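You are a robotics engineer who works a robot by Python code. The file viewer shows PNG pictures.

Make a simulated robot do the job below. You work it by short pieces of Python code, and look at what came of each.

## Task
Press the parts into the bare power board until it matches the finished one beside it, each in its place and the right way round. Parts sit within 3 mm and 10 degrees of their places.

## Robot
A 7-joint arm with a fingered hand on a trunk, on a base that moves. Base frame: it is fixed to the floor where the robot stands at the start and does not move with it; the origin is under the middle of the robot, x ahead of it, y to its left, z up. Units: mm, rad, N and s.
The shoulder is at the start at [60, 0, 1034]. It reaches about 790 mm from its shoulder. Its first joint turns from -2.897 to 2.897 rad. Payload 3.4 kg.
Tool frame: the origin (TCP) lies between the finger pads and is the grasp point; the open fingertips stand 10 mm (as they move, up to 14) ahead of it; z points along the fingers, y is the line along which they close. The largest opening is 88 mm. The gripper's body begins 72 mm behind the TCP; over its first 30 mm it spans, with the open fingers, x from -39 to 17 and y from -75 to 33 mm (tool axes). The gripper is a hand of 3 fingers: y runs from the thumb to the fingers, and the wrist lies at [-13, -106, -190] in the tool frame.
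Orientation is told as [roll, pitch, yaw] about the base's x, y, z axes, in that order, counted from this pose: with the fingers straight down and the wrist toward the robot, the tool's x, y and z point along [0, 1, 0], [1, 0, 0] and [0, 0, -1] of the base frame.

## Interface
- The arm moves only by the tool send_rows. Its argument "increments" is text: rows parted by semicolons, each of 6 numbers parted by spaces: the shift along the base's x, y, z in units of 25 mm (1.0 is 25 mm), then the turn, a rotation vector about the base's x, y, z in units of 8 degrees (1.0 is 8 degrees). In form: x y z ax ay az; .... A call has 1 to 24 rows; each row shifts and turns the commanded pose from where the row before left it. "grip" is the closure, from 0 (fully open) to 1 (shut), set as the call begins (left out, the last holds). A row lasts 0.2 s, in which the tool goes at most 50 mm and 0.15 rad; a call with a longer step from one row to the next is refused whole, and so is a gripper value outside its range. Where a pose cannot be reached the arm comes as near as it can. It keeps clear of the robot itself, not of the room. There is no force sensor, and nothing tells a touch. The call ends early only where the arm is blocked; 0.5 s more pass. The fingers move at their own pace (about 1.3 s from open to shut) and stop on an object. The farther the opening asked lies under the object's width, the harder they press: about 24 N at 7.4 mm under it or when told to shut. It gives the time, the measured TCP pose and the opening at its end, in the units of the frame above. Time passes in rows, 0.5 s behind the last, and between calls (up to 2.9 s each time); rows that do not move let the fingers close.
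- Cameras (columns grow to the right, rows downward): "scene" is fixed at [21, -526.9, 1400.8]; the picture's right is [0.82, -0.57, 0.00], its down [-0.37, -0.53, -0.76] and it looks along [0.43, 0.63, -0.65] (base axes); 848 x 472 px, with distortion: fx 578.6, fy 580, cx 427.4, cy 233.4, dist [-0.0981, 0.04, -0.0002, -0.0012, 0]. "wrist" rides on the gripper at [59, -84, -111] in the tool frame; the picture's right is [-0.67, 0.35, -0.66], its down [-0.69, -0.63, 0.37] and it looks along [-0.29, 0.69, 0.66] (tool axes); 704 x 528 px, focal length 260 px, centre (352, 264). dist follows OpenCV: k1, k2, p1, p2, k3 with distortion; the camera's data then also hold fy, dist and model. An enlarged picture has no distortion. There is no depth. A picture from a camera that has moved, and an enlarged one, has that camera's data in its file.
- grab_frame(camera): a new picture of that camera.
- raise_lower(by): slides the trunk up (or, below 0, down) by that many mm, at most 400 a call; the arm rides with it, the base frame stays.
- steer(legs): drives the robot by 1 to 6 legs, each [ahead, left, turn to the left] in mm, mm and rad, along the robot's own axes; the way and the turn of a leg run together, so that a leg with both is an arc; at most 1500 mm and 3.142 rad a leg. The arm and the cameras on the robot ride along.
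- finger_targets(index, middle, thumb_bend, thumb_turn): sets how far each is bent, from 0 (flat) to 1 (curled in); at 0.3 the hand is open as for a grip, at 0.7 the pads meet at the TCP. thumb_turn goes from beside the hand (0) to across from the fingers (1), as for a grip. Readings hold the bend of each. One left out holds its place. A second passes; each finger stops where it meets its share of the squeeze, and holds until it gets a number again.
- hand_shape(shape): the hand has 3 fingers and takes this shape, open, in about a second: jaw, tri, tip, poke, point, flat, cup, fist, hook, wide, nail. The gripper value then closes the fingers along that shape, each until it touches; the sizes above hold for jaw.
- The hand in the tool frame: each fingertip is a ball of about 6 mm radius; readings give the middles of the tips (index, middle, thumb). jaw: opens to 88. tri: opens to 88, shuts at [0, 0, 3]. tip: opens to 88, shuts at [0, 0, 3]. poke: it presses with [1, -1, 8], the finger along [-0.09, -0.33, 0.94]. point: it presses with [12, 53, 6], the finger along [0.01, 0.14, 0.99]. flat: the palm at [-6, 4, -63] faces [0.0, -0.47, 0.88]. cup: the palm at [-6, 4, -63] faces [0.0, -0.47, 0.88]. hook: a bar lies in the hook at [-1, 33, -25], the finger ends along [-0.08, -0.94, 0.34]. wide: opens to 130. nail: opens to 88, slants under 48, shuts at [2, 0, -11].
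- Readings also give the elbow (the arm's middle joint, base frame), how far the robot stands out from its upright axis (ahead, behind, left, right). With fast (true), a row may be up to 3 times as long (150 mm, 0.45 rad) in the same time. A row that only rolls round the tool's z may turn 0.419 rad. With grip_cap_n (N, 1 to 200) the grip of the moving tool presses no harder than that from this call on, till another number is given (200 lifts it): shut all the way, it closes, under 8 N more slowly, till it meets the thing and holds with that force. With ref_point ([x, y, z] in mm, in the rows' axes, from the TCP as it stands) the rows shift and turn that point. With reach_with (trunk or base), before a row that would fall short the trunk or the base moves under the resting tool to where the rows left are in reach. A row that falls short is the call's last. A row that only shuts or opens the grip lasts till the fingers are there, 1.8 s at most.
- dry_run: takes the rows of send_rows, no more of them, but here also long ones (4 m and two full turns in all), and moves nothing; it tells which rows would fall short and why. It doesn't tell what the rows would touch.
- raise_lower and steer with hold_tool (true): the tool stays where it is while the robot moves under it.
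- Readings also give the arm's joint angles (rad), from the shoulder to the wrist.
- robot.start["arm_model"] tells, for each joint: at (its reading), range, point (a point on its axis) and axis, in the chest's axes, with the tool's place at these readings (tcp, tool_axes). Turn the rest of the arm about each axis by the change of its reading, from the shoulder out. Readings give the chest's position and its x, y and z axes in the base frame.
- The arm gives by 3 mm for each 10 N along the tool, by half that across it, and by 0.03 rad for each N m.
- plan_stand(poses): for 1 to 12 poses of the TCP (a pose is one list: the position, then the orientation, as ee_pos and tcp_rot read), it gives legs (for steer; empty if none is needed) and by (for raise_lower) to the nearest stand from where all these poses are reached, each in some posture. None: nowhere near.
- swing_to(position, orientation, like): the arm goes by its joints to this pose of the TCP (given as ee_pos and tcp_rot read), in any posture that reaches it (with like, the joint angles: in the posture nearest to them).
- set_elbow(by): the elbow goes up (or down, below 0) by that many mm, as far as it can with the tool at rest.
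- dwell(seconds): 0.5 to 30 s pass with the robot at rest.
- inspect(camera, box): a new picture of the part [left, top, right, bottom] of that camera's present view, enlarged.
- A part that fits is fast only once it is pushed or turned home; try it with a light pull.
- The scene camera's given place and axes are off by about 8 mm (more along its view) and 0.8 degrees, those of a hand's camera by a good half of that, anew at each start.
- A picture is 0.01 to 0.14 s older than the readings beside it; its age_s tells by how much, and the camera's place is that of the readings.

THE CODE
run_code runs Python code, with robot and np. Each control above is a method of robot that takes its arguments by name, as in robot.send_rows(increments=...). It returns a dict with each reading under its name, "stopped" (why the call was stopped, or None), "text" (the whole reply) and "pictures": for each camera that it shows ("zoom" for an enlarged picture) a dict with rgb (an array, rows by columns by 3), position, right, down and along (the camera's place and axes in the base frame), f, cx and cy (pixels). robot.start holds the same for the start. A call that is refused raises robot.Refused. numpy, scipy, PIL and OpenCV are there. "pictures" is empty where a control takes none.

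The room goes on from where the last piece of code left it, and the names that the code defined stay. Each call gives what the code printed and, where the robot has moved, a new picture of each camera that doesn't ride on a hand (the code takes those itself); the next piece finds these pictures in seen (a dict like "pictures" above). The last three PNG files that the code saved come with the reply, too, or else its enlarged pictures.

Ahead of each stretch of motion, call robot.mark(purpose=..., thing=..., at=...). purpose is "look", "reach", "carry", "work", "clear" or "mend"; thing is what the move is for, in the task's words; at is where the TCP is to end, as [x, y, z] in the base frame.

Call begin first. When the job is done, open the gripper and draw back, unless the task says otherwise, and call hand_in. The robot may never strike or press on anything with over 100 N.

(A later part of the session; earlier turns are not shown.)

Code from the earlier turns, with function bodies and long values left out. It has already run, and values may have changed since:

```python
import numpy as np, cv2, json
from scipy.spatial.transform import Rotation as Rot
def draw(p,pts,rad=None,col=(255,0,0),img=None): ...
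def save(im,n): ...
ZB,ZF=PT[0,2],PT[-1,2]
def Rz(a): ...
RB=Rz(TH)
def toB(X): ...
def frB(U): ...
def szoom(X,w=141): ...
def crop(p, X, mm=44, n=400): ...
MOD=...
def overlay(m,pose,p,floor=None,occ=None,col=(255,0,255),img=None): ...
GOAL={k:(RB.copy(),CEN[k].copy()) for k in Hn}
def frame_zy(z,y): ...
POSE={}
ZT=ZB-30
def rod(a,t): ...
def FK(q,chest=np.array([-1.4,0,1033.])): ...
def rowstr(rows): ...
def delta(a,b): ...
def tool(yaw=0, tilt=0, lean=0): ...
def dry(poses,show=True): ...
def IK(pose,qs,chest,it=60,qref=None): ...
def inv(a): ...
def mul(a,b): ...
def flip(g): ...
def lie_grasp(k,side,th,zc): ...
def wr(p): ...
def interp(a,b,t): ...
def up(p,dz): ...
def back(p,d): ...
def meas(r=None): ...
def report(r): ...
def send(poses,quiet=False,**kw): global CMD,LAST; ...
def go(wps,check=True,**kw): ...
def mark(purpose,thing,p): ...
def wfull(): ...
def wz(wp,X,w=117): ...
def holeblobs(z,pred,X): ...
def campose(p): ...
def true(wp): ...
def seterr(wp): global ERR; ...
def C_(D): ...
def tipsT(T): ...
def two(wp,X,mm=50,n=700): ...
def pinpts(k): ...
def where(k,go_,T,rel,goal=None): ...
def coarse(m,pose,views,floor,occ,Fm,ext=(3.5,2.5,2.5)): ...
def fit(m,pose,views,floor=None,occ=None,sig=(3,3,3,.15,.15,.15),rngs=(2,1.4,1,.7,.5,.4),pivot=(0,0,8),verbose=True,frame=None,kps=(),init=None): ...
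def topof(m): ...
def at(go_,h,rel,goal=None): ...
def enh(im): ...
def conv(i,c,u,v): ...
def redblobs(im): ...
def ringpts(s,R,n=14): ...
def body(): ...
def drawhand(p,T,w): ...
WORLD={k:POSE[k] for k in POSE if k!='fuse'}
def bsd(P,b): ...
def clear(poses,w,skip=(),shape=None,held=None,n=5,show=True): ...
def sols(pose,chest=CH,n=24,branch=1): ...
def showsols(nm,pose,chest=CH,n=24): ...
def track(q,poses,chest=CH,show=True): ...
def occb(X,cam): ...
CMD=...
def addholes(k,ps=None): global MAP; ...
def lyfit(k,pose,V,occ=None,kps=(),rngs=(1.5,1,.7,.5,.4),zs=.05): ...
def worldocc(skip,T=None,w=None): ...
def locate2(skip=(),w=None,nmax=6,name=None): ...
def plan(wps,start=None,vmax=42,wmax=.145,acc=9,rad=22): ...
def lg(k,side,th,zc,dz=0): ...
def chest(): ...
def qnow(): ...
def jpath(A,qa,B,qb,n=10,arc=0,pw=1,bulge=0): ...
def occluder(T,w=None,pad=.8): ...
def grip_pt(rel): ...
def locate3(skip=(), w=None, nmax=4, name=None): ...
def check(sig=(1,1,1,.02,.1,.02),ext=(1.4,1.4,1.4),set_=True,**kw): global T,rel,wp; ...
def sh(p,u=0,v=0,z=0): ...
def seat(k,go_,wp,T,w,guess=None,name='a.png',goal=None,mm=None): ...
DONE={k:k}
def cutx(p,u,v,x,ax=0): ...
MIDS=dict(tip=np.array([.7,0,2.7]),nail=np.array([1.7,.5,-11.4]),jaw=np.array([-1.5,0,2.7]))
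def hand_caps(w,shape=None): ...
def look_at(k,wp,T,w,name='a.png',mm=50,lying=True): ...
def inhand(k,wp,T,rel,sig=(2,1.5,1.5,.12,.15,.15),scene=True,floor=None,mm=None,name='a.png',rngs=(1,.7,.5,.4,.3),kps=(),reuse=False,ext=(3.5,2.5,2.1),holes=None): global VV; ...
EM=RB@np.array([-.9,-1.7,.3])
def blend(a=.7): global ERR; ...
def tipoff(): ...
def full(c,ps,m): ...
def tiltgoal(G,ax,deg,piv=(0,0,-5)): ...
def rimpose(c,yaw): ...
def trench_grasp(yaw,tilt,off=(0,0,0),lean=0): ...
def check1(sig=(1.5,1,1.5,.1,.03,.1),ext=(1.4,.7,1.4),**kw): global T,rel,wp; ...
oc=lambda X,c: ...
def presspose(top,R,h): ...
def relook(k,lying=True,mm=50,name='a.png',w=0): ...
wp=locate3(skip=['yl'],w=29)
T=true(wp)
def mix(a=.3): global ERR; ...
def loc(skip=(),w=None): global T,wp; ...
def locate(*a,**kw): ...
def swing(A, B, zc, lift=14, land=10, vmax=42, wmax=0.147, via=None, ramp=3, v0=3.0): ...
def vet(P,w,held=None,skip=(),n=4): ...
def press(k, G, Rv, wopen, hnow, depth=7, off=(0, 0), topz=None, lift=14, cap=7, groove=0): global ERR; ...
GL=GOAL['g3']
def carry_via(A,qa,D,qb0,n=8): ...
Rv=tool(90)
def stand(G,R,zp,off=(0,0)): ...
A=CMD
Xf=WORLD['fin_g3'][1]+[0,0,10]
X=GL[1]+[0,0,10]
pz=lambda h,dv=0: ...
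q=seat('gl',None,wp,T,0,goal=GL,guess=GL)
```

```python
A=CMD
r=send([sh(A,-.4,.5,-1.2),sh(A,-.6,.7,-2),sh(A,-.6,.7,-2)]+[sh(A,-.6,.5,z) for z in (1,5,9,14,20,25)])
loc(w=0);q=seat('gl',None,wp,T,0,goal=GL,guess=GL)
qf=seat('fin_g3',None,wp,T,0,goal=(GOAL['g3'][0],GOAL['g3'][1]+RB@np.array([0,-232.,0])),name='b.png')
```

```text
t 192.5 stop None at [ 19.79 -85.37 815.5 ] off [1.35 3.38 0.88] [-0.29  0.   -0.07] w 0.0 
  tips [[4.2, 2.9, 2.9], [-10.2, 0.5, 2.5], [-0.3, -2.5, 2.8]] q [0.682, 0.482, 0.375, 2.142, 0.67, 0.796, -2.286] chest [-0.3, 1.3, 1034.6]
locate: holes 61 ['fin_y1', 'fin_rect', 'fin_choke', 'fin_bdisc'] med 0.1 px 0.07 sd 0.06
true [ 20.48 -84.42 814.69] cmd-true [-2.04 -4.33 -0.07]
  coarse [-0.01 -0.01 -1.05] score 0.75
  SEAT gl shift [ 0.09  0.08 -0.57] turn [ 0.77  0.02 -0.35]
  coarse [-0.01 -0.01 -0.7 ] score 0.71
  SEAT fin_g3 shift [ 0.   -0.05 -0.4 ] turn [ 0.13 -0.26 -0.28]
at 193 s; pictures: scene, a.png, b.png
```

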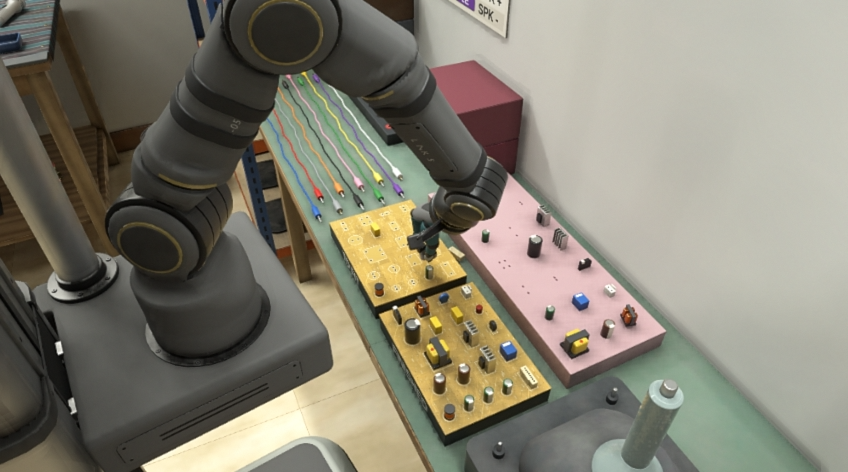

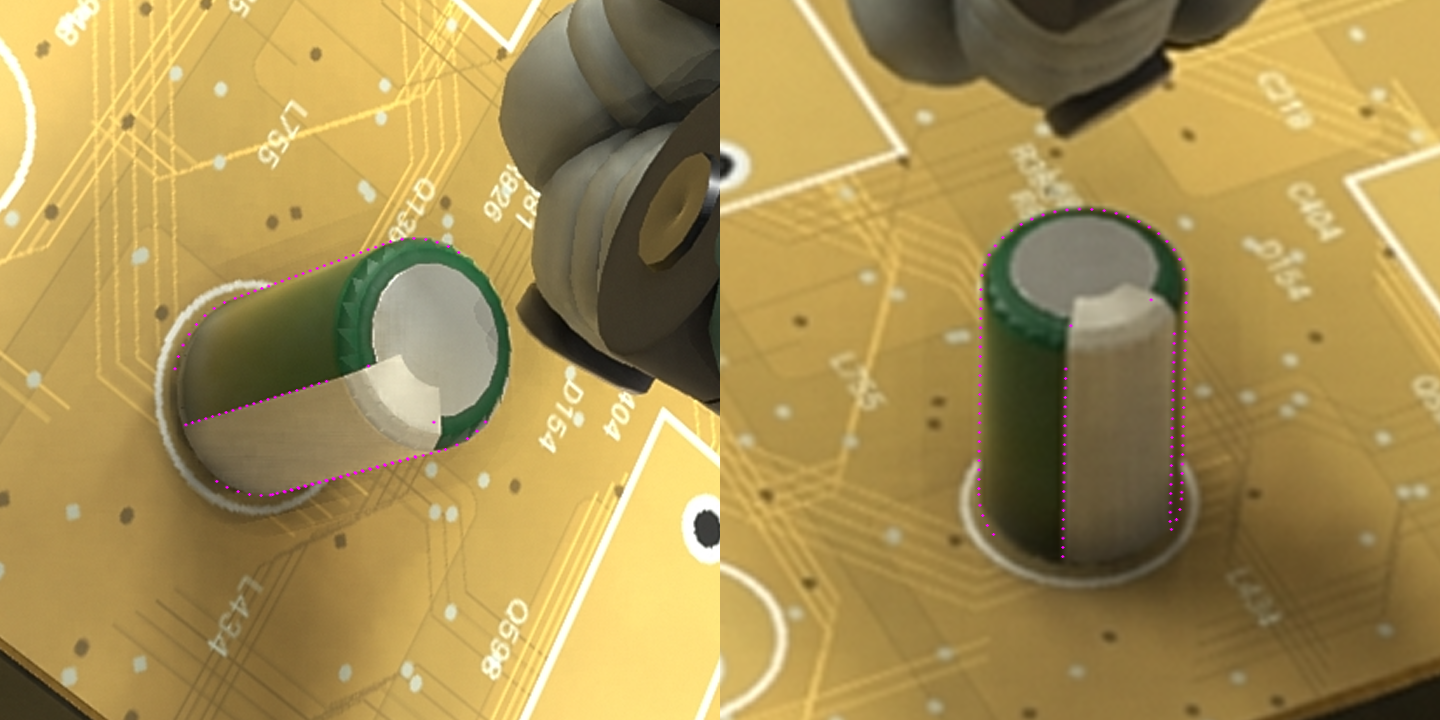

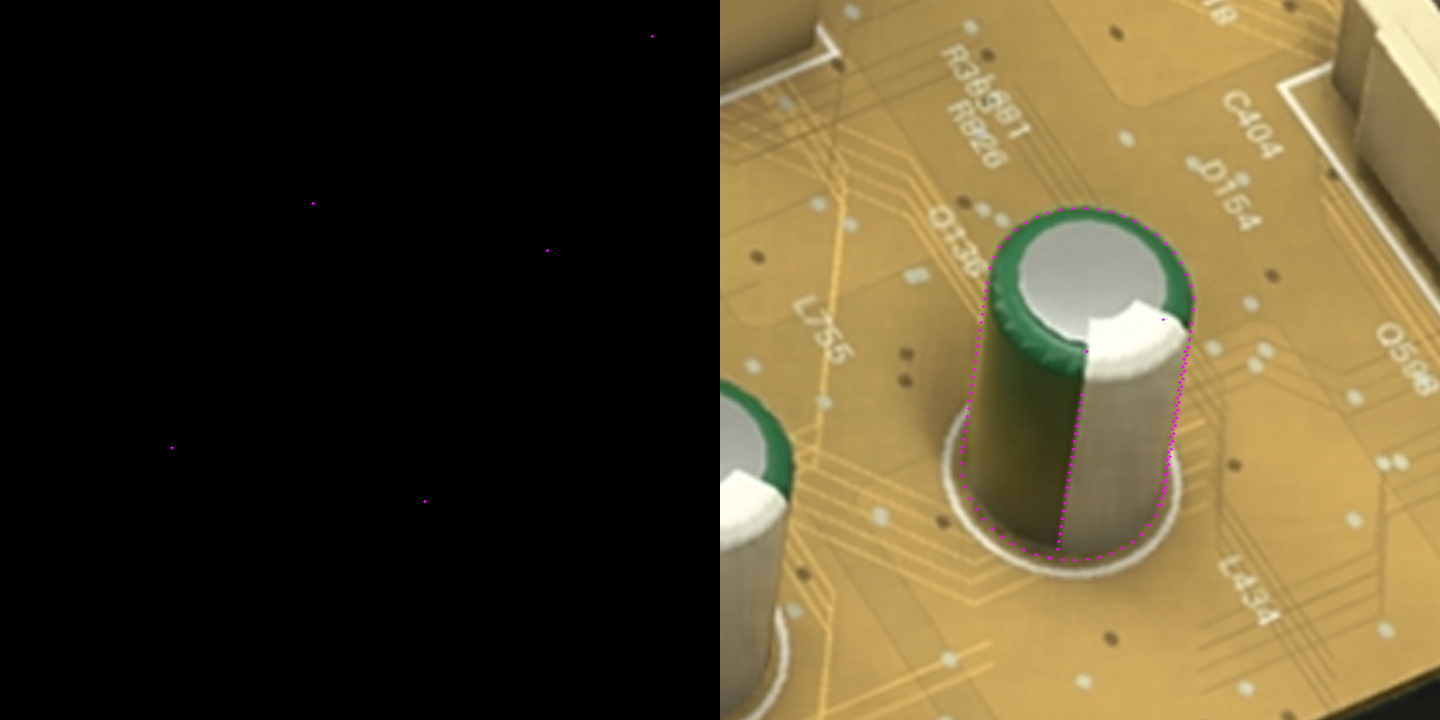

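```python
WORLD['gl']=q;DONE['g3']='gl'
print(MOD['fuse'],toB(POSE['fuse'][1]),POSE['fuse'][0].T@RB)
R_,t_=POSE['fuse'];ax=R_[:,2].copy();ax[2]=0;ax/=np.linalg.norm(ax)
def fgrasp(shape,side,dyaw,tilt,zc,h=6.7,lean=0,ps=None,floor=ZT):
    R_,t_=ps or POSE['fuse'];ax=R_[:,2].copy();ax[2]=0;ax/=np.linalg.norm(ax)
    a=Rz(np.radians(dyaw))@ax;y=side*np.cross(a,[0,0,1.]);z=-(np.sin(np.radians(tilt))*a+np.cos(np.radians(tilt))*np.array([0,0,1.]))
    R=np.stack([np.cross(y,z),y,z],1)@Rot.from_euler('x',lean,degrees=True).as_matrix();X=t_+ax*zc;X[2]=floor+h;return R,X-R@MIDS[shape]
res_=[]
for shape in ('tip','nail'):
  for side in (1,-1):
    for dy in (-10,0,10,20):
      for tl in (0,-15,-30,-40,-50):
        for zc in (3,5):
            g=fgrasp(shape,side,dy,tl,zc);o=clear(g,15,shape=shape,skip=['fuse','bench'],n=3,show=False);res_.append((o[0][1][0],shape,side,dy,tl,zc,o))
res_.sort(key=lambda a:-a[0])
for r_ in res_[:22]: print(r_)
```

```text
[{'t': 'cyl', 'c': array([0., 0., 0.]), 'ax': array([0., 0., 1.]), 'R': 5, 'h': 10, 'r': 1, 'pin': False, 'draw': True}, {'t': 'cyl', 'c': array([ 0.  ,  2.75, -6.  ]), 'ax': array([0., 0., 1.]), 'R': 0.6, 'h': 6.0, 'r': 0.0, 'pin': True, 'draw': True}, {'t': 'cyl', 'c': array([ 0.  , -2.75, -6.  ]), 'ax': array([0., 0., 1.]), 'R': 0.6, 'h': 6.0, 'r': 0.0, 'pin': True, 'draw': True}] [ 88.13 110.3  745.45] [[ 0.63 -0.44  0.64]
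 [-0.51  0.39  0.77]
 [-0.58 -0.81  0.02]]
(-2.1, 'tip', 1, -10, 0, 5, [('foam', (-2.1, 'f', 0)), ('board', (1.8, 'f', 0)), ('leads', (6.9, 'f', 0))])
(-2.9, 'tip', -1, 10, -50, 3, [('leads', (-2.9, 'f', 0)), ('foam', (-2.4, 'f', 0)), ('board', (-1.0, 'f', 0))])
(-3.1, 'tip', -1, 20, -40, 3, [('board', (-3.1, 'f', 0)), ('foam', (0.2, 'f', 0)), ('leads', (2.5, 'f', 0))])
(-3.1, 'tip', -1, 20, -50, 3, [('board', (-3.1, 'f', 0)), ('leads', (-2.4, 'b', 0)), ('foam', (1.3, 'f', 0))])
(-3.2, 'tip', 1, -10, 0, 3, [('foam', (-3.2, 'f', 0)), ('board', (3.4, 'f', 0)), ('leads', (5.4, 'f', 0))])
(-3.2, 'tip', -1, 10, -50, 5, [('foam', (-3.2, 'f', 0)), ('board', (-2.6, 'f', 0)), ('leads', (-2.4, 'b', 0))])
(-4.3, 'tip', -1, 20, -30, 3, [('foam', (-4.3, 'f', 0)), ('board', (-3.1, 'f', 0)), ('leads', (6.1, 'f', 0))])
(-4.5, 'tip', -1, -10, 0, 5, [('foam', (-4.5, 'f', 0)), ('board', (0.9, 'f', 0)), ('leads', (7.6, 'f', 0))])
(-4.7, 'tip', -1, 20, -40, 5, [('board', (-4.7, 'f', 0)), ('foam', (-1.3, 'f', 0)), ('leads', (3.5, 'f', 0))])
(-4.7, 'tip', -1, 20, -50, 5, [('board', (-4.7, 'f', 0)), ('leads', (-2.4, 'b', 0)), ('foam', (0.3, 'f', 0))])
(-4.9, 'tip', 1, 0, 0, 5, [('foam', (-4.9, 'f', 0)), ('board', (0.1, 'f', 0)), ('leads', (9.7, 'f', 0))])
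(-4.9, 'tip', -1, 10, -40, 3, [('foam', (-4.9, 'f', 0)), ('board', (-1.0, 'f', 0)), ('leads', (0.5, 'f', 0))])
(-5.5, 'tip', -1, -10, 0, 3, [('foam', (-5.5, 'f', 0)), ('board', (1.6, 'f', 0)), ('leads', (6.2, 'f', 0))])
(-5.8, 'tip', -1, 20, -30, 5, [('foam', (-5.8, 'f', 0)), ('board', (-4.8, 'f', 0)), ('leads', (7.4, 'f', 0))])
(-6.0, 'tip', 1, 0, 0, 3, [('foam', (-6.0, 'f', 0)), ('board', (1.7, 'f', 0)), ('leads', (8.2, 'f', 0))])
(-6.4, 'tip', -1, 0, -50, 3, [('foam', (-6.4, 'f', 0)), ('leads', (-4.0, 'f', 0)), ('board', (1.0, 'f', 0))])
(-6.5, 'tip', -1, 20, -15, 3, [('foam', (-6.5, 'f', 0)), ('board', (-3.2, 'f', 0)), ('leads', (11.0, 'f', 0))])
(-6.5, 'tip', -1, 20, -15, 5, [('foam', (-6.5, 'f', 0)), ('board', (-4.8, 'f', 0)), ('leads', (12.4, 'f', 0))])
(-6.6, 'tip', -1, 10, -40, 5, [('foam', (-6.6, 'f', 0)), ('board', (-2.6, 'f', 0)), ('leads', (1.5, 'f', 0))])
(-6.8, 'tip', -1, 0, 0, 5, [('foam', (-6.8, 'f', 0)), ('board', (-0.8, 'f', 0)), ('leads', (10.2, 'f', 0))])
(-7.0, 'tip', 1, 10, 0, 5, [('foam', (-7.0, 'f', 0)), ('board', (-1.8, 'f', 0)), ('meter', (2.9, 'b', 0))])
(-7.3, 'tip', -1, 10, -30, 3, [('foam', (-7.3, 'f', 0)), ('board', (-1.0, 'f', 0)), ('leads', (3.6, 'f', 0))])
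at 193 s; pictures: none, as the robot has not moved
```

```python
res_=[]
for side in (1,-1):
    for dy in (-10,-13,-16,-20):
      for tl in (-5,0,5,10):
        for zc in (4,5):
            g=fgrasp('tip',side,dy,tl,zc);o=clear(g,15,shape='tip',skip=['bench'],n=3,show=False);res_.append((o[0][1][0],side,dy,tl,zc,o))
res_.sort(key=lambda a:-a[0])
for r_ in res_[:24]: print(r_)
for side in (1,-1):
    g=fgrasp('tip',side,-15,3,4.5);print(g[0].T@RB);showsols('fuse',g)
print(qnow())
X=POSE['fuse'][1];save(crop(szoom(X),X,120,800)['rgb'],'a.png')
```

```text
(1.1, 1, -10, 10, 5, [('fuse', (1.1, 'f', 0)), ('foam', (1.4, 'f', 0)), ('board', (1.8, 'f', 0))])
(1.0, 1, -13, 10, 4, [('fuse', (1.0, 'f', 0)), ('foam', (2.0, 'f', 0)), ('board', (3.1, 'f', 0))])
(1.0, 1, -13, 10, 5, [('fuse', (1.0, 'f', 0)), ('board', (2.3, 'f', 0)), ('foam', (2.6, 'f', 0))])
(0.9, 1, -10, 10, 4, [('foam', (0.9, 'f', 0)), ('fuse', (1.1, 'f', 0)), ('board', (2.6, 'f', 0))])
(0.8, 1, -16, 5, 4, [('fuse', (0.8, 'f', 0)), ('foam', (1.2, 'f', 0)), ('board', (3.5, 'f', 0))])
(0.8, 1, -16, 5, 5, [('fuse', (0.8, 'f', 0)), ('foam', (1.8, 'f', 0)), ('board', (2.7, 'f', 0))])
(0.8, 1, -16, 10, 4, [('fuse', (0.8, 'f', 0)), ('foam', (3.2, 'f', 0)), ('board', (3.5, 'f', 0))])
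(0.8, 1, -16, 10, 5, [('fuse', (0.8, 'f', 0)), ('board', (2.7, 'f', 0)), ('foam', (3.8, 'f', 0))])
(0.7, 1, -13, 5, 5, [('foam', (0.7, 'f', 0)), ('fuse', (1.0, 'f', 0)), ('board', (2.3, 'f', 0))])
(0.6, 1, -20, 0, 4, [('foam', (0.6, 'f', 0)), ('fuse', (0.6, 'f', 0)), ('leads', (3.9, 'f', 0))])
(0.6, 1, -20, 0, 5, [('fuse', (0.6, 'f', 0)), ('foam', (1.1, 'f', 0)), ('board', (3.3, 'f', 0))])
(0.6, 1, -20, 5, 4, [('fuse', (0.6, 'f', 0)), ('foam', (2.7, 'f', 0)), ('board', (4.1, 'f', 0))])
(0.6, 1, -20, 5, 5, [('fuse', (0.6, 'f', 0)), ('foam', (3.3, 'f', 0)), ('board', (3.3, 'f', 0))])
(0.6, 1, -20, 10, 4, [('fuse', (0.6, 'f', 0)), ('board', (4.1, 'f', 0)), ('foam', (4.8, 'f', 0))])
(0.6, 1, -20, 10, 5, [('fuse', (0.6, 'f', 0)), ('board', (3.2, 'f', 0)), ('foam', (5.4, 'f', 0))])
(0.1, 1, -13, 5, 4, [('foam', (0.1, 'f', 0)), ('fuse', (1.0, 'f', 0)), ('board', (3.1, 'f', 0))])
(-0.3, 1, -16, 0, 5, [('foam', (-0.3, 'f', 0)), ('fuse', (0.8, 'f', 0)), ('board', (2.7, 'f', 0))])
(-0.4, 1, -10, 5, 5, [('foam', (-0.4, 'f', 0)), ('fuse', (1.1, 'f', 0)), ('board', (1.8, 'f', 0))])
(-0.5, -1, -16, 5, 5, [('board', (-0.5, 'f', 0)), ('foam', (-0.3, 'f', 0)), ('fuse', (0.8, 'f', 0))])
(-0.5, -1, -20, 5, 4, [('board', (-0.5, 'f', 0)), ('fuse', (0.6, 'f', 0)), ('foam', (0.8, 'f', 0))])
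(-0.7, -1, -20, 0, 5, [('foam', (-0.7, 'f', 0)), ('board', (0.6, 'f', 0)), ('fuse', (0.6, 'f', 0))])
(-0.7, -1, -20, 5, 5, [('board', (-0.7, 'f', 0)), ('fuse', (0.6, 'f', 0)), ('foam', (1.4, 'f', 0))])
(-0.8, 1, -16, 0, 4, [('foam', (-0.8, 'f', 0)), ('fuse', (0.8, 'f', 0)), ('board', (3.5, 'f', 0))])
(-0.9, 1, -10, 5, 4, [('foam', (-0.9, 'f', 0)), ('fuse', (1.1, 'f', 0)), ('board', (2.6, 'f', 0))])
[[-0.77 -0.63 -0.05]
 [-0.63  0.77  0.  ]
 [ 0.04  0.03 -1.  ]]
fuse wrist [532.  87. 940.] d 489.0
     [-0.05  1.04  0.2   1.35  0.52  1.04 -2.29] margin 0.72 elbow [ 301.   18. 1138.]
     [-0.35  1.04 -0.25  1.35 -2.22 -1.18  0.67] margin 0.65 elbow [ 290.   75. 1137.]
[[ 0.77  0.63  0.05]
 [ 0.63 -0.77  0.  ]
 [ 0.04  0.03 -1.  ]]
fuse wrist [401. 256. 939.] d 437.0
     [-0.49  0.89  0.19  1.66 -1.06  0.96  2.46] margin 0.54 elbow [ 254.  111. 1173.]
     [-0.62  0.88  0.02  1.66  2.22 -0.89 -0.74] margin 0.65 elbow [ 240.  130. 1175.]
[ 0.68  0.48  0.38  2.14  0.67  0.8  -2.29]
at 193 s; pictures: a.png
```

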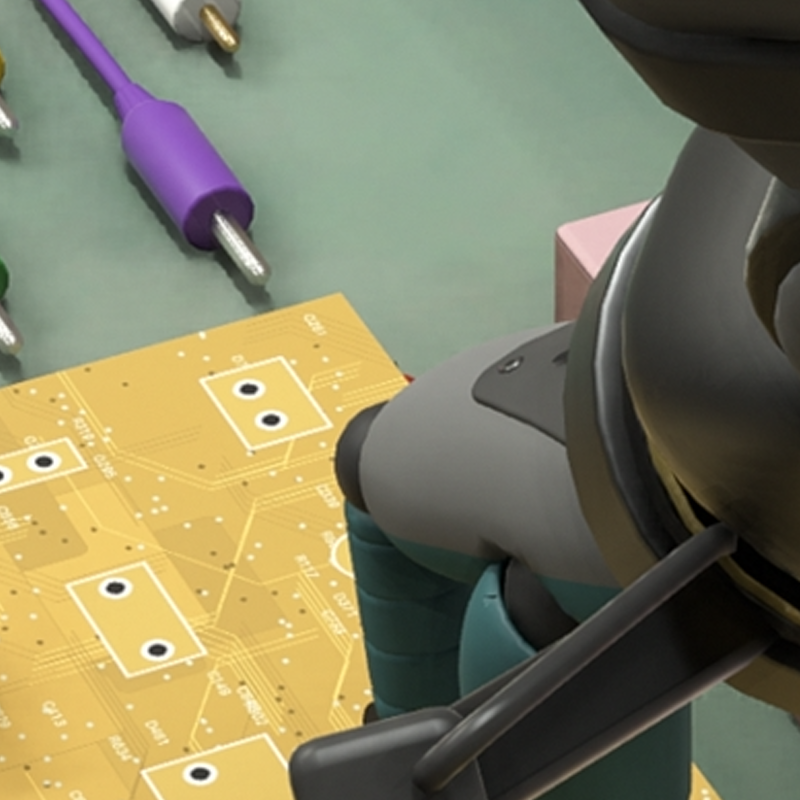

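```python
for dy in (-5,-10,-15,-20,-25):
    for tl in (10,15,20,25,30):
        g=fgrasp('tip',1,dy,tl,4.5);o=clear(g,15,shape='tip',skip=['bench','fuse'],n=3,show=False);print(dy,tl,o)
```

```text
-5 10 [('foam', (-0.7, 'f', 0)), ('board', (1.4, 'f', 0)), ('leads', (9.6, 'f', 0))]
-5 15 [('foam', (0.9, 'f', 0)), ('board', (1.4, 'f', 0)), ('leads', (10.4, 'f', 0))]
-5 20 [('board', (0.7, 'f', 0)), ('foam', (2.4, 'f', 0)), ('leads', (11.1, 'f', 0))]
-5 25 [('board', (0.0, 'f', 0)), ('foam', (4.0, 'f', 0)), ('leads', (11.8, 'f', 0))]
-5 30 [('board', (-1.7, 'f', 0)), ('foam', (5.6, 'f', 0)), ('leads', (12.5, 'f', 0))]
-10 10 [('foam', (1.1, 'f', 0)), ('board', (2.2, 'f', 0)), ('leads', (8.1, 'f', 0))]
-10 15 [('board', (2.1, 'f', 0)), ('foam', (2.9, 'f', 0)), ('leads', (8.8, 'f', 0))]
-10 20 [('board', (0.9, 'f', 0)), ('foam', (4.6, 'f', 0)), ('leads', (9.5, 'f', 0))]
-10 25 [('board', (0.1, 'f', 0)), ('foam', (6.4, 'f', 0)), ('leads', (10.1, 'f', 0))]
-10 30 [('board', (-0.7, 'f', 0)), ('foam', (7.7, 'f', 0)), ('leads', (10.7, 'f', 0))]
-15 10 [('board', (3.0, 'f', 0)), ('foam', (3.1, 'f', 0)), ('leads', (6.7, 'f', 0))]
-15 15 [('board', (2.4, 'f', 0)), ('foam', (5.0, 'f', 0)), ('leads', (7.3, 'f', 0))]
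-15 20 [('board', (1.1, 'f', 0)), ('foam', (6.9, 'f', 0)), ('leads', (7.9, 'f', 0))]
-15 25 [('board', (0.2, 'f', 0)), ('foam', (8.5, 'f', 0)), ('leads', (8.5, 'f', 0))]
-15 30 [('board', (-0.6, 'f', 0)), ('leads', (9.1, 'f', 0)), ('foam', (9.7, 'f', 0))]
-20 10 [('board', (3.7, 'f', 0)), ('foam', (5.1, 'f', 0)), ('leads', (5.4, 'f', 0))]
-20 15 [('board', (2.7, 'f', 0)), ('leads', (6.0, 'f', 0)), ('foam', (7.2, 'f', 0))]
-20 20 [('board', (1.3, 'f', 0)), ('leads', (6.5, 'f', 0)), ('foam', (9.2, 'f', 0))]
-20 25 [('board', (0.3, 'f', 0)), ('leads', (7.0, 'f', 0)), ('foam', (10.5, 'f', 0))]
-20 30 [('board', (-0.5, 'f', 0)), ('leads', (7.4, 'f', 0)), ('foam', (11.4, 'f', 0))]
-25 10 [('leads', (4.3, 'f', 0)), ('board', (4.4, 'f', 0)), ('foam', (7.3, 'f', 0))]
-25 15 [('board', (2.9, 'f', 0)), ('leads', (4.7, 'f', 0)), ('foam', (9.4, 'f', 0))]
-25 20 [('board', (1.4, 'f', 0)), ('leads', (5.1, 'f', 0)), ('foam', (11.2, 'f', 0))]
-25 25 [('board', (0.3, 'f', 0)), ('leads', (5.5, 'f', 0)), ('foam', (12.4, 'f', 0))]
-25 30 [('board', (-0.7, 'f', 0)), ('leads', (5.9, 'f', 0)), ('foam', (12.4, 'f', 0))]
at 193 s; pictures: none, as the robot has not moved
```

```python
def turned(ps,dy,zc):
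    R_,t_=ps;c=t_+R_[:,2]*zc;dR=Rz(np.radians(dy));return dR@R_,c-dR@R_[:,2]*zc
for tl in (28,32):
  for lean in (-4,0,4):
    g=fgrasp('tip',1,-12,tl,5,lean=lean);print(tl,lean,(g[0][:,1]@RB).round(2),clear(g,15,shape='tip',skip=['fuse'],n=3,show=False))
  g=fgrasp('tip',1,-12,tl,5);rel=mul(inv(g),turned(POSE['fuse'],-12,5))
  for GG in (GOAL['fuse'],flip(GOAL['fuse'])):
    D=mul(up(GG,3),inv(rel));print('   ',(D[0][:,2]@RB).round(2),(D[0][:,1]@RB).round(2),clear(D,10,shape='tip',skip=['fuse'],n=4,show=False));showsols('   ins',D)
showsols('pick',g)
```

```text
28 -4 [-0.7   0.72  0.06] [('bench', (-0.5, 'f', 0)), ('board', (0.0, 'f', 0)), ('foam', (6.6, 'f', 0))]
28 0 [-0.67  0.74  0.  ] [('board', (-0.3, 'f', 0)), ('bench', (0.3, 'f', 0)), ('foam', (8.3, 'f', 0))]
28 4 [-0.65  0.76 -0.06] [('board', (-0.7, 'f', 0)), ('bench', (0.2, 'f', 0)), ('leads', (8.8, 'f', 0))]
    [-0.56 -0.67 -0.49] [-0.77  0.64 -0.  ] [('meter', (-41.5, 'b', 0)), ('board', (1.1, 'f', 0)), ('foam', (8.4, 'b', 0)), ('ya', (8.8, 'b', 0))]
   ins wrist [642. 162. 860.] d 628.0
    [ 0.56  0.67 -0.49] [ 0.77 -0.64 -0.  ] [('ntc', (-8.7, 'f', 0)), ('board', (1.1, 'f', 0)), ('yl', (11.8, 'f', 0)), ('platform', (19.7, 'b', 0))]
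   ins wrist [236.  89. 860.] d 263.0
     [-0.96  0.96 -0.37  2.45 -2.6   1.18 -1.48] margin 0.12 elbow [ 203.  183. 1157.]
     [-0.53  0.89 -0.05  2.45  0.45 -1.33  1.37] margin 0.12 elbow [ 254.  111. 1171.]
32 -4 [-0.7   0.71  0.06] [('board', (-0.6, 'f', 0)), ('bench', (-0.4, 'f', 0)), ('foam', (7.7, 'f', 0))]
32 0 [-0.67  0.74  0.  ] [('board', (-1.1, 'f', 0)), ('bench', (0.3, 'f', 0)), ('foam', (9.2, 'f', 0))]
32 4 [-0.64  0.76 -0.06] [('board', (-1.4, 'f', 0)), ('bench', (0.2, 'f', 0)), ('leads', (9.3, 'f', 0))]
    [-0.54 -0.64 -0.55] [-0.77  0.64 -0.  ] [('meter', (-36.8, 'b', 0)), ('board', (1.1, 'f', 0)), ('ya', (11.2, 'b', 0)), ('foam', (15.0, 'b', 0))]
   ins wrist [637. 158. 872.] d 620.0
    [ 0.54  0.64 -0.55] [ 0.77 -0.64 -0.  ] [('ntc', (-6.8, 'f', 0)), ('board', (1.1, 'f', 0)), ('yl', (14.2, 'f', 0)), ('platform', (24.3, 'b', 0))]
   ins wrist [241.  93. 872.] d 260.0
     [-1.05  0.93 -0.45  2.46 -2.6   1.06 -1.49] margin 0.11 elbow [ 186.  190. 1164.]
     [-0.62  0.84 -0.11  2.46  0.49 -1.21  1.36] margin 0.11 elbow [ 238.  122. 1183.]
pick wrist [458.  38. 918.] d 417.0
     [-0.48  0.95 -0.45  1.77  1.54  1.14  2.94] margin 0.06 elbow [ 270.   93. 1161.]
     [ 0.03  0.88  0.15  1.77 -2.01 -0.8  -0.1 ] margin 0.8 elbow [ 283.   -3. 1173.]
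at 193 s; pictures: none, as the robot has not moved
```

```python
ps0=POSE['fuse']
for side,tl in ((1,47),(-1,55)):
  for droll in (-25,0,25):
    ps=(ps0[0]@Rz(np.radians(droll)),ps0[1]);g=fgrasp('tip',side,0,tl,5.5,ps=ps);rel=mul(inv(g),ps)
    for GG in (GOAL['fuse'],flip(GOAL['fuse'])):
        D=mul(up(GG,2.5),inv(rel));print(side,droll,'z',(D[0][:,2]@RB).round(2),'y',(D[0][:,1]@RB).round(2),'d',np.linalg.norm(wr(D)-[60,0,1034]).round(),clear(D,16,shape='tip',skip=['fuse'],n=3,show=False))
for dy in (-16,-20,-24):
    for tl in (0,3,6):
        g=fgrasp('tip',-1,dy,tl,4.5);print(dy,tl,clear(g,15,shape='tip',skip=['bench'],n=4,show=False))
```

```text
1 -25 z [-0.17 -0.65 -0.74] y [-0.97  0.26 -0.  ] d 586.0 [('meter', (-53.2, 'b', 0)), ('board', (1.2, 'f', 0)), ('foam', (23.8, 'f', 0))]
1 -25 z [ 0.17  0.65 -0.74] y [ 0.97 -0.26 -0.  ] d 259.0 [('board', (1.2, 'f', 0)), ('ntc', (3.9, 'f', 0)), ('yl', (28.5, 'f', 0))]
1 0 z [-0.43 -0.51 -0.74] y [-0.77  0.64 -0.  ] d 584.0 [('meter', (-13.8, 'b', 0)), ('board', (1.2, 'f', 0)), ('ntc', (18.8, 'f', 0))]
1 0 z [ 0.43  0.51 -0.74] y [ 0.77 -0.64 -0.  ] d 262.0 [('ntc', (-0.0, 'f', 0)), ('board', (1.2, 'f', 0)), ('yl', (23.2, 'f', 0))]
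1 25 z [-0.61 -0.28 -0.74] y [-0.42  0.91 -0.  ] d 560.0 [('board', (1.2, 'f', 0)), ('ntc', (13.6, 'f', 0)), ('ya', (20.1, 'b', 0))]
1 25 z [ 0.61  0.28 -0.74] y [ 0.42 -0.91 -0.  ] d 310.0 [('board', (1.2, 'f', 0)), ('ntc', (2.4, 'f', 0)), ('yl', (25.3, 'b', 0))]
-1 -25 z [-0.14 -0.54 -0.83] y [ 0.97 -0.26  0.  ] d 422.0 [('board', (1.7, 'f', 0)), ('foam', (24.2, 'f', 0)), ('ntc', (25.4, 'f', 0))]
-1 -25 z [ 0.14  0.54 -0.83] y [-0.97  0.26  0.  ] d 445.0 [('board', (1.7, 'f', 0)), ('ntc', (16.4, 'f', 0)), ('yl', (28.4, 'f', 0))]
-1 0 z [-0.36 -0.43 -0.83] y [ 0.77 -0.64  0.  ] d 477.0 [('board', (1.7, 'f', 0)), ('ntc', (19.6, 'f', 0)), ('foam', (23.7, 'f', 0))]
-1 0 z [ 0.36  0.43 -0.83] y [-0.77  0.64  0.  ] d 386.0 [('board', (1.7, 'f', 0)), ('ntc', (7.6, 'f', 0)), ('yl', (26.9, 'f', 0))]
-1 25 z [-0.51 -0.24 -0.83] y [ 0.42 -0.91  0.  ] d 519.0 [('board', (1.7, 'f', 0)), ('ntc', (13.7, 'f', 0)), ('meter', (22.2, 'b', 0))]
-1 25 z [ 0.51  0.24 -0.83] y [-0.42  0.91  0.  ] d 327.0 [('board', (1.7, 'f', 0)), ('ntc', (4.4, 'f', 0)), ('bench', (31.7, 'f', 0))]
-16 0 [('foam', (-2.6, 'f', 0)), ('fuse', (0.8, 'f', 0)), ('board', (0.9, 'f', 0)), ('leads', (5.9, 'f', 0))]
-16 3 [('foam', (-1.4, 'f', 0)), ('board', (0.0, 'f', 0)), ('fuse', (0.8, 'f', 0)), ('leads', (6.3, 'f', 0))]
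-16 6 [('board', (-0.7, 'f', 0)), ('foam', (-0.2, 'f', 0)), ('fuse', (0.8, 'f', 0)), ('leads', (6.7, 'f', 0))]
-20 0 [('foam', (-1.0, 'f', 0)), ('fuse', (0.6, 'f', 0)), ('board', (0.7, 'f', 0)), ('leads', (5.1, 'f', 0))]
-20 3 [('board', (-0.1, 'f', 0)), ('foam', (0.3, 'f', 0)), ('fuse', (0.6, 'f', 0)), ('leads', (5.5, 'f', 0))]
-20 6 [('board', (-0.9, 'f', 0)), ('fuse', (0.6, 'f', 0)), ('foam', (1.5, 'f', 0)), ('leads', (5.9, 'f', 0))]
-24 0 [('fuse', (0.4, 'f', 0)), ('board', (0.6, 'f', 0)), ('foam', (0.7, 'f', 0)), ('leads', (4.4, 'f', 0))]
-24 3 [('board', (-0.2, 'f', 0)), ('fuse', (0.4, 'f', 0)), ('foam', (2.0, 'f', 0)), ('leads', (4.7, 'f', 0))]
-24 6 [('board', (-1.0, 'f', 0)), ('fuse', (0.4, 'f', 0)), ('foam', (3.3, 'f', 0)), ('leads', (5.0, 'f', 0))]
at 193 s; pictures: none, as the robot has not moved
```

```python
k='fuse';g=fgrasp('tip',1,-11,14,4.7,h=6.4);ERR=(np.eye(3),EM.copy())
H=C_(up(g,12));P=swing(CMD,H,815,lift=0,land=40)
SHAPE='tip';MID=MIDS['tip']
if vet(P,16):
    mark('mend','red fuse',g);LAST=robot.hand_shape(shape='tip')
    r=send(P,grip=1-16/88,grip_cap_n=5)
    loc(['fuse'],16)
    X=POSE['fuse'][1]+POSE['fuse'][0][:,2]*3;V=[crop(wz(wp,X,140),X,44,720),crop(szoom(X),X,44,720)];oc=worldocc(['fuse'],T,16);m=MOD['fuse']
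    q=lyfit('fuse',POSE['fuse'],V[:1],occ=oc,zs=.1,rngs=(1,.7,.5,.4))
    tp=T[1]+(np.array([[0,13.5,0],[0,-13.5,0]])+MID)@T[0].T
    save(np.hstack([enh(draw(c,tp,6,img=overlay(m,q,c,None,oc))) for c in V]),'a.png')
```

```text
clear [('board', (0.8, 'f', 11)), ('foam', (5.4, 'f', 14)), ('fuse', (7.5, 'f', 14)), ('bench', (12.2, 'f', 14))]
   end [ 0.35  1.07  0.68  1.54  0.11  0.82 -2.26] margins [2.17 0.99 1.88 0.43 2.21 1.12 0.7 ] err 0.0 maxstep 0.11
  rows 15 max step 34.1 0.132 ok
t 197.2 stop None at [ 86.47 105.58 759.6 ] off [ 1.96  0.77 -2.41] [-0.33  0.19 -0.17] w 16.3 
  tips [[0.3, 12.7, 3.1], [-7.1, -2.6, -39.2], [-0.4, -15.1, 2.9]] q [0.211, 0.997, 0.494, 1.524, 0.344, 0.855, -2.398] chest [-0.0, 1.6, 1034.6]
locate: holes 24 ['ya', 'yl'] med 0.1 px 0.11 sd 0.05
true [ 87.48 107.64 760.28] cmd-true [-2.98 -2.84  1.73]
  fit shift [-0.06 -0.11  0.  ] turn [-0.54 -0.02 -0.65] med 0.08 n 56 sd [0.16 0.13 0.1 ] [7.47 0.57 1.4 ] kp []
  fuse [ 88.15 110.36 745.44] axis [-0.59 -0.81  0.02] y [-0.5   0.39  0.77]
at 197 s; pictures: scene, a.png
```

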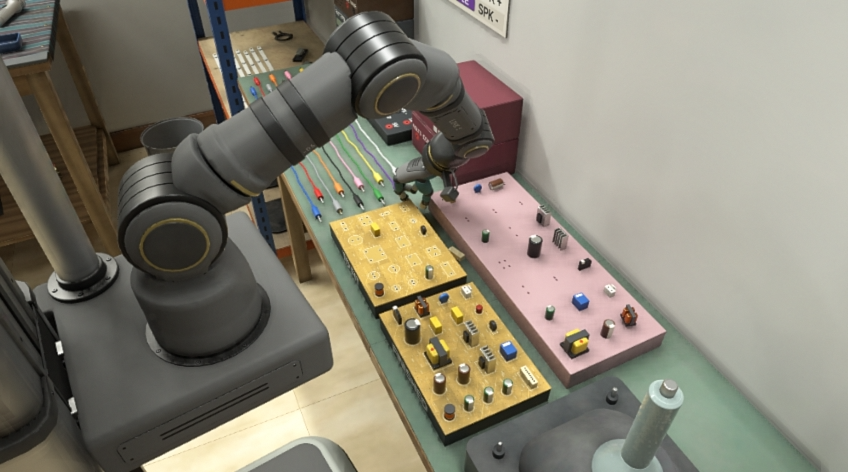

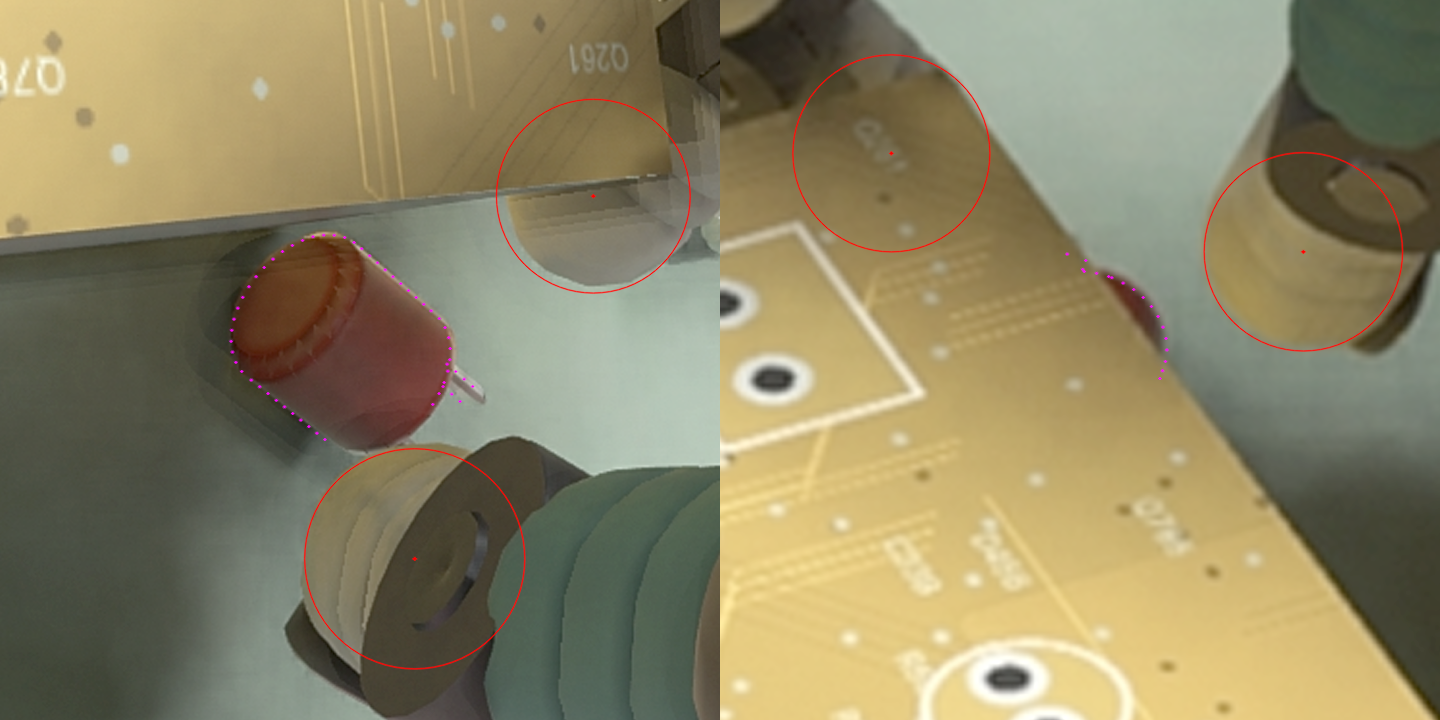

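```python
POSE['fuse']=q;g=fgrasp('tip',1,-11,14,4.5,h=6.2);mix(.35);ERR=(ERR[0],np.r_[ERR[1][:2],0.])
r=go([(C_(g),4)])
loc(['fuse'],16);print((T[1]-g[1])@RB,(T[1]-g[1])@g[0])
V=[crop(wz(wp,X,140),X,44,720),crop(szoom(X),X,44,720)];oc=worldocc(['fuse'],T,16)
tp=T[1]+(np.array([[0,13.5,0],[0,-13.5,0]])+MID)@T[0].T
save(np.hstack([enh(draw(c,tp,6,img=overlay(m,q,c,None,oc))) for c in V]),'a.png')
```

```text
t 198.4 stop None at [ 85.17 106.79 750.3 ] off [1.29 2.13 0.79] [-0.22 -0.13 -0.16] w 16.3 
  tips [[0.3, 12.7, 3.1], [-7.1, -2.6, -39.2], [-0.1, -13.9, 3.2]] q [0.199, 1.018, 0.473, 1.522, 0.374, 0.831, -2.429] chest [0.4, -0.0, 1034.0]
locate: holes 27 ['ntc', 'ya', 'yl'] med 0.1 px 0.1 sd 0.04
true [ 86.82 108.23 750.22] cmd-true [-2.95 -3.57 -0.71]
[1.32 1.48 0.71] [-2.09  0.19 -0.22]
at 198 s; pictures: scene, a.png
```

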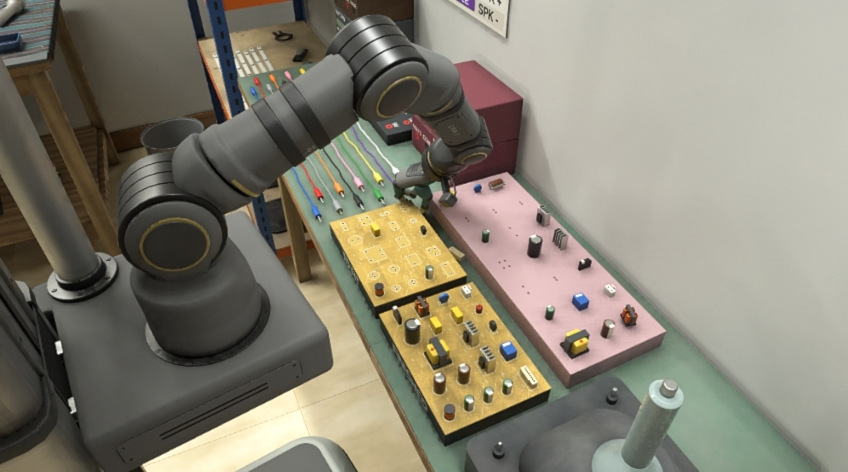

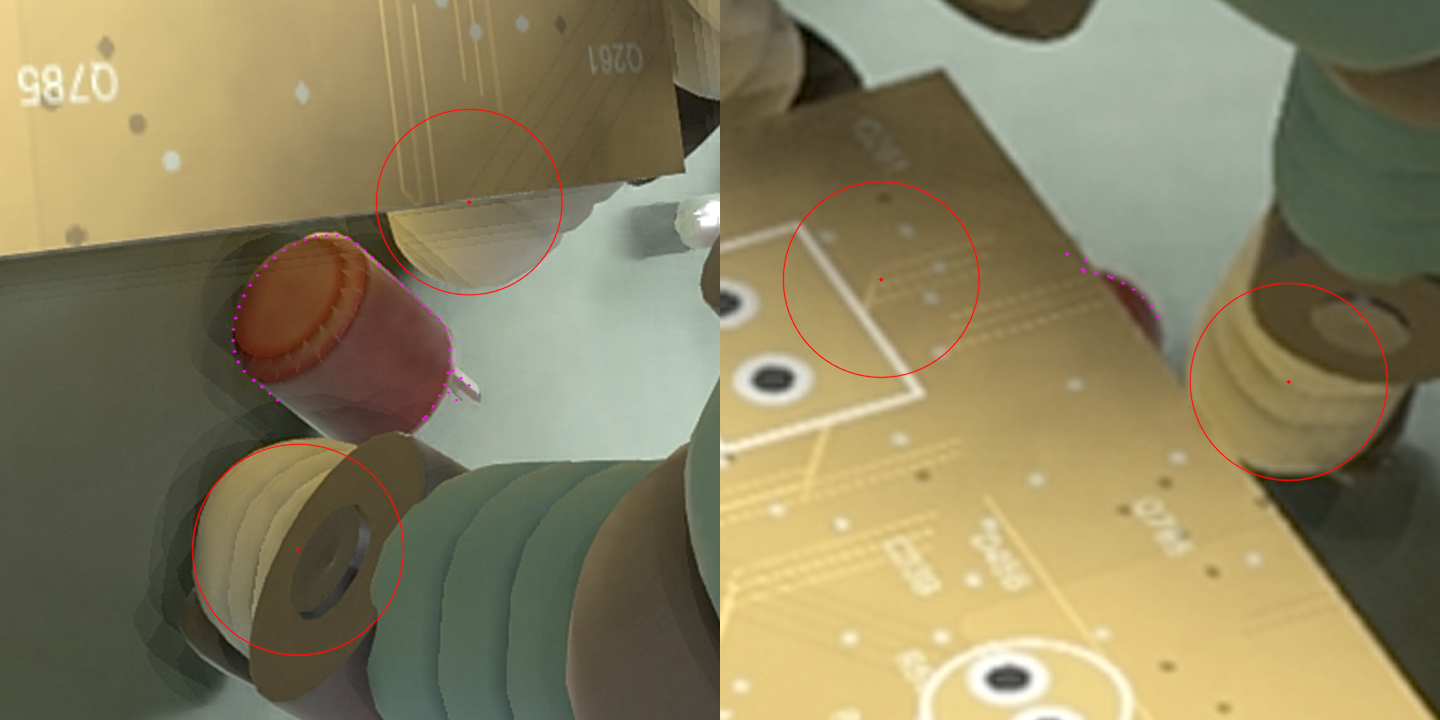

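```python
a=sh(CMD,-1.5,-1.7,-.4)
send([a],quiet=True);r=send([a]*3,grip=1,grip_cap_n=4.5)
WH=9;loc(['fuse'],9);print((T[1]-g[1])@RB,(T[1]-g[1])@g[0],toB(T[1]+T[0]@MID))
V=[crop(wz(wp,X,140),X,44,720),crop(szoom(X),X,44,720)];oc=worldocc(['fuse'],T,9)
q=lyfit('fuse',turned(POSE['fuse'],-7,5),V[:1],occ=oc,zs=.2,rngs=(1.5,1,.7,.5,.4));rel=mul(inv(T),q);grip_pt(rel)
save(np.hstack([enh(overlay(m,q,c,None,oc)) for c in V]),'a.png')
```

```text
t 200.3 stop None at [ 82.64 107.41 749.4 ] off [0.27 4.46 0.29] [ 0.08  0.14 -0.04] w 4.3 
  tips [[-0.1, 8.7, 3.9], [-6.5, -2.4, -42.1], [0.0, -7.6, 1.7]] q [0.202, 1.012, 0.476, 1.534, 0.377, 0.827, -2.433] chest [0.1, 0.2, 1033.9]
locate: holes 17 ['ntc', 'ya', 'yl'] med 0.1 px 0.09 sd 0.05
true [ 83.65 108.82 750.97] cmd-true [-1.27 -5.86 -1.87]
[-1.86  2.06  1.47] [-0.39  2.77 -1.41] [ 83.63 108.8  748.19]
  fit shift [-0.19 -0.53  0.01] turn [-0.24 -0.01 -3.57] med 0.05 n 25 sd [0.25 0.27 0.2 ] [11.43  0.57  5.2 ] kp []
  fuse [ 88.71 110.13 745.44] axis [-0.73 -0.68  0.02] y [-0.42  0.47  0.77]
  pinch point in the part [-0.27  3.64  4.66]
at 200 s; pictures: scene, a.png
```

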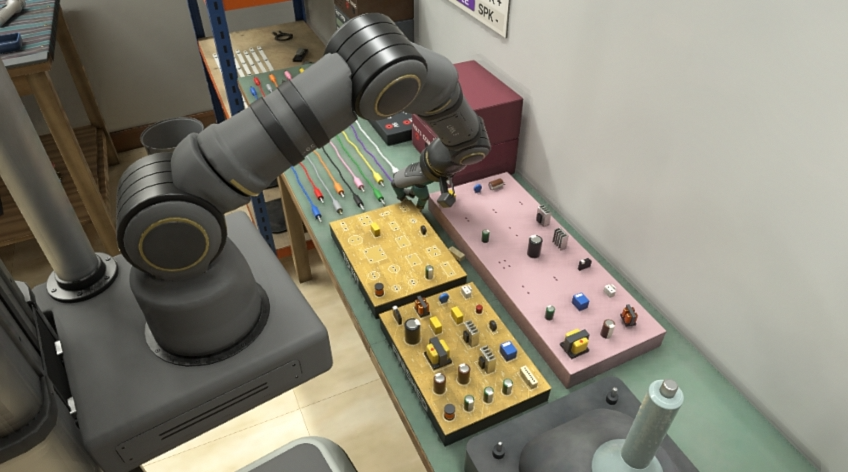

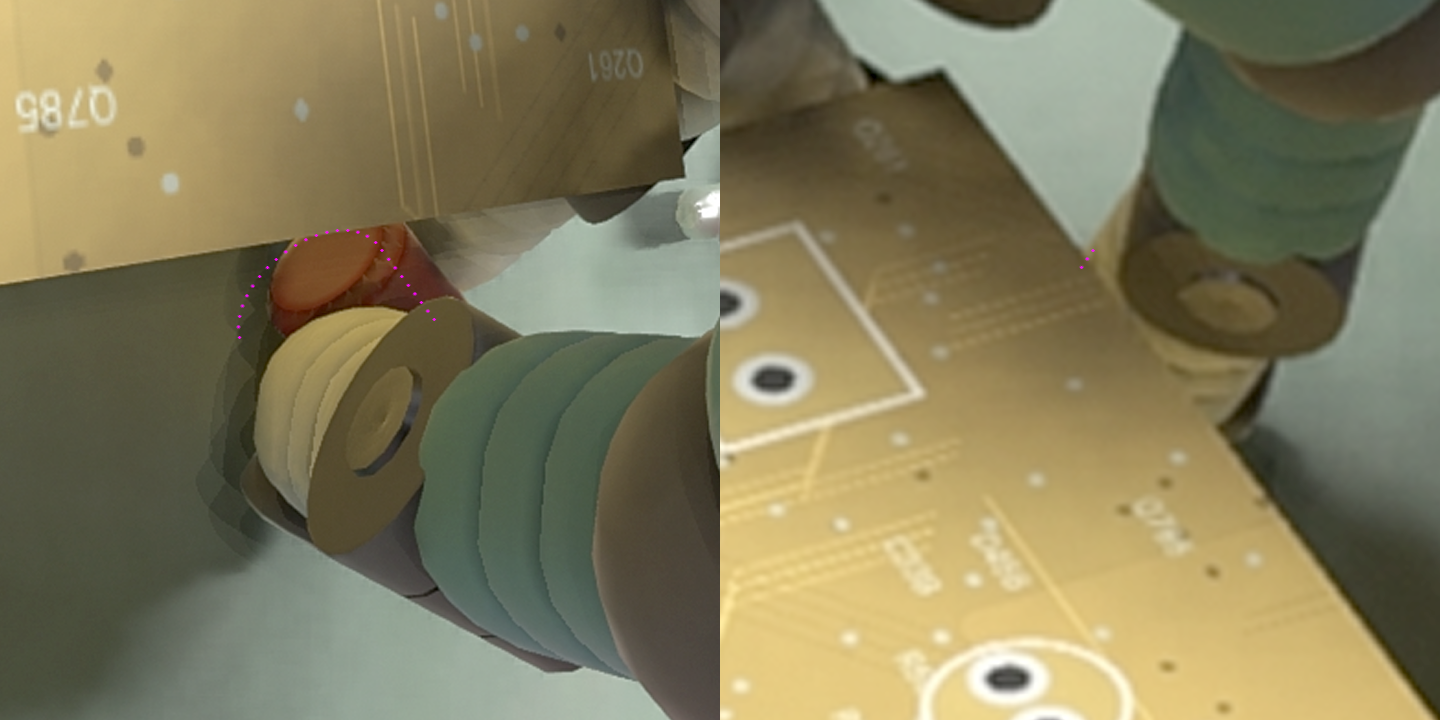

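```python
q0=turned(POSE['fuse'],-11,5);q0=(q0[0],q0[1]+T[0][:,1]*3)
q=lyfit('fuse',q0,V[:1],occ=oc,zs=.2,rngs=(1.5,1,.7,.5,.4));rel=mul(inv(T),q);grip_pt(rel)
save(np.hstack([enh(overlay(m,q,c,None,oc)) for c in V]),'b.png')
WORLD.pop('fuse',None)
a0=np.degrees(np.arctan2(*(q[0][:,2]@RB)[[1,0]]));dy=(127-a0+180)%360-180;print(a0,dy)
S0=turned(q,dy,5);S0=(S0[0],frB(np.array([168,-8,ZF+5.]))-S0[0][:,2]*5)
g2=fgrasp('tip',1,0,47,5.5,ps=S0,floor=ZF);clear(g2,18);showsols('regrasp',g2)
ERR=(np.eye(3),EM.copy());D=C_(mul(up(S0,3),inv(rel)));showsols('set',D)
A=sh(CMD,1.5,5,2);P=[A]+swing(A,D,793,lift=36,land=4)
ok=vet(P,9,('fuse',rel))
```

```text
fit shift [-1.13 -0.41  0.01] turn [ 0.02 -0.   -0.11] med 0.11 n 14 sd [0.27 0.41 0.2 ] [11.46  0.57  4.43] kp []
  fuse [ 87.39 112.99 745.43] axis [-0.74 -0.68  0.02] y [-0.42  0.48  0.77]
  pinch point in the part [2.09 1.7  5.65]
-137.4077278563756 -95.59227214362443
  clear [('foam', (0.4, 'f', 0)), ('yl', (21.1, 'b', 0)), ('board', (25.4, 'b', 0)), ('ga', (26.8, 'f', 0)), ('ya', (27.4, 'f', 0))]
Traceback (most recent call last):
  File "code41", line 13, in showsols
    s=sols(pose,chest,n);print(nm,'wrist',wr(pose).round(),'d',np.linalg.norm(wr(pose)-chest-[60.9,0,0]).round())
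  File "code41", line 8, in sols
    q,e=IK(pose,q,chest,it=50)
        ~~^^^^^^^^^^^^^^^^^^^^
  File "code19", line 8, in IK
    R,t,P,A=FK(q,chest);e=np.r_[(pose[1]-t)/200,Rot.from_matrix(pose[0]@R.T).as_rotvec()]
            ~~^^^^^^^^^
  File "code18", line 14, in FK
    P.append(R@AP[i]+t+chest);A.append(R@AA[i]);Ri=rod(AA[i],q[i]-q0[i]);t=t+R@(AP[i]-Ri@AP[i]);R=R@Ri
                                                                  ~~^^^
IndexError: tuple index out of range
at 200 s; pictures: b.png
```

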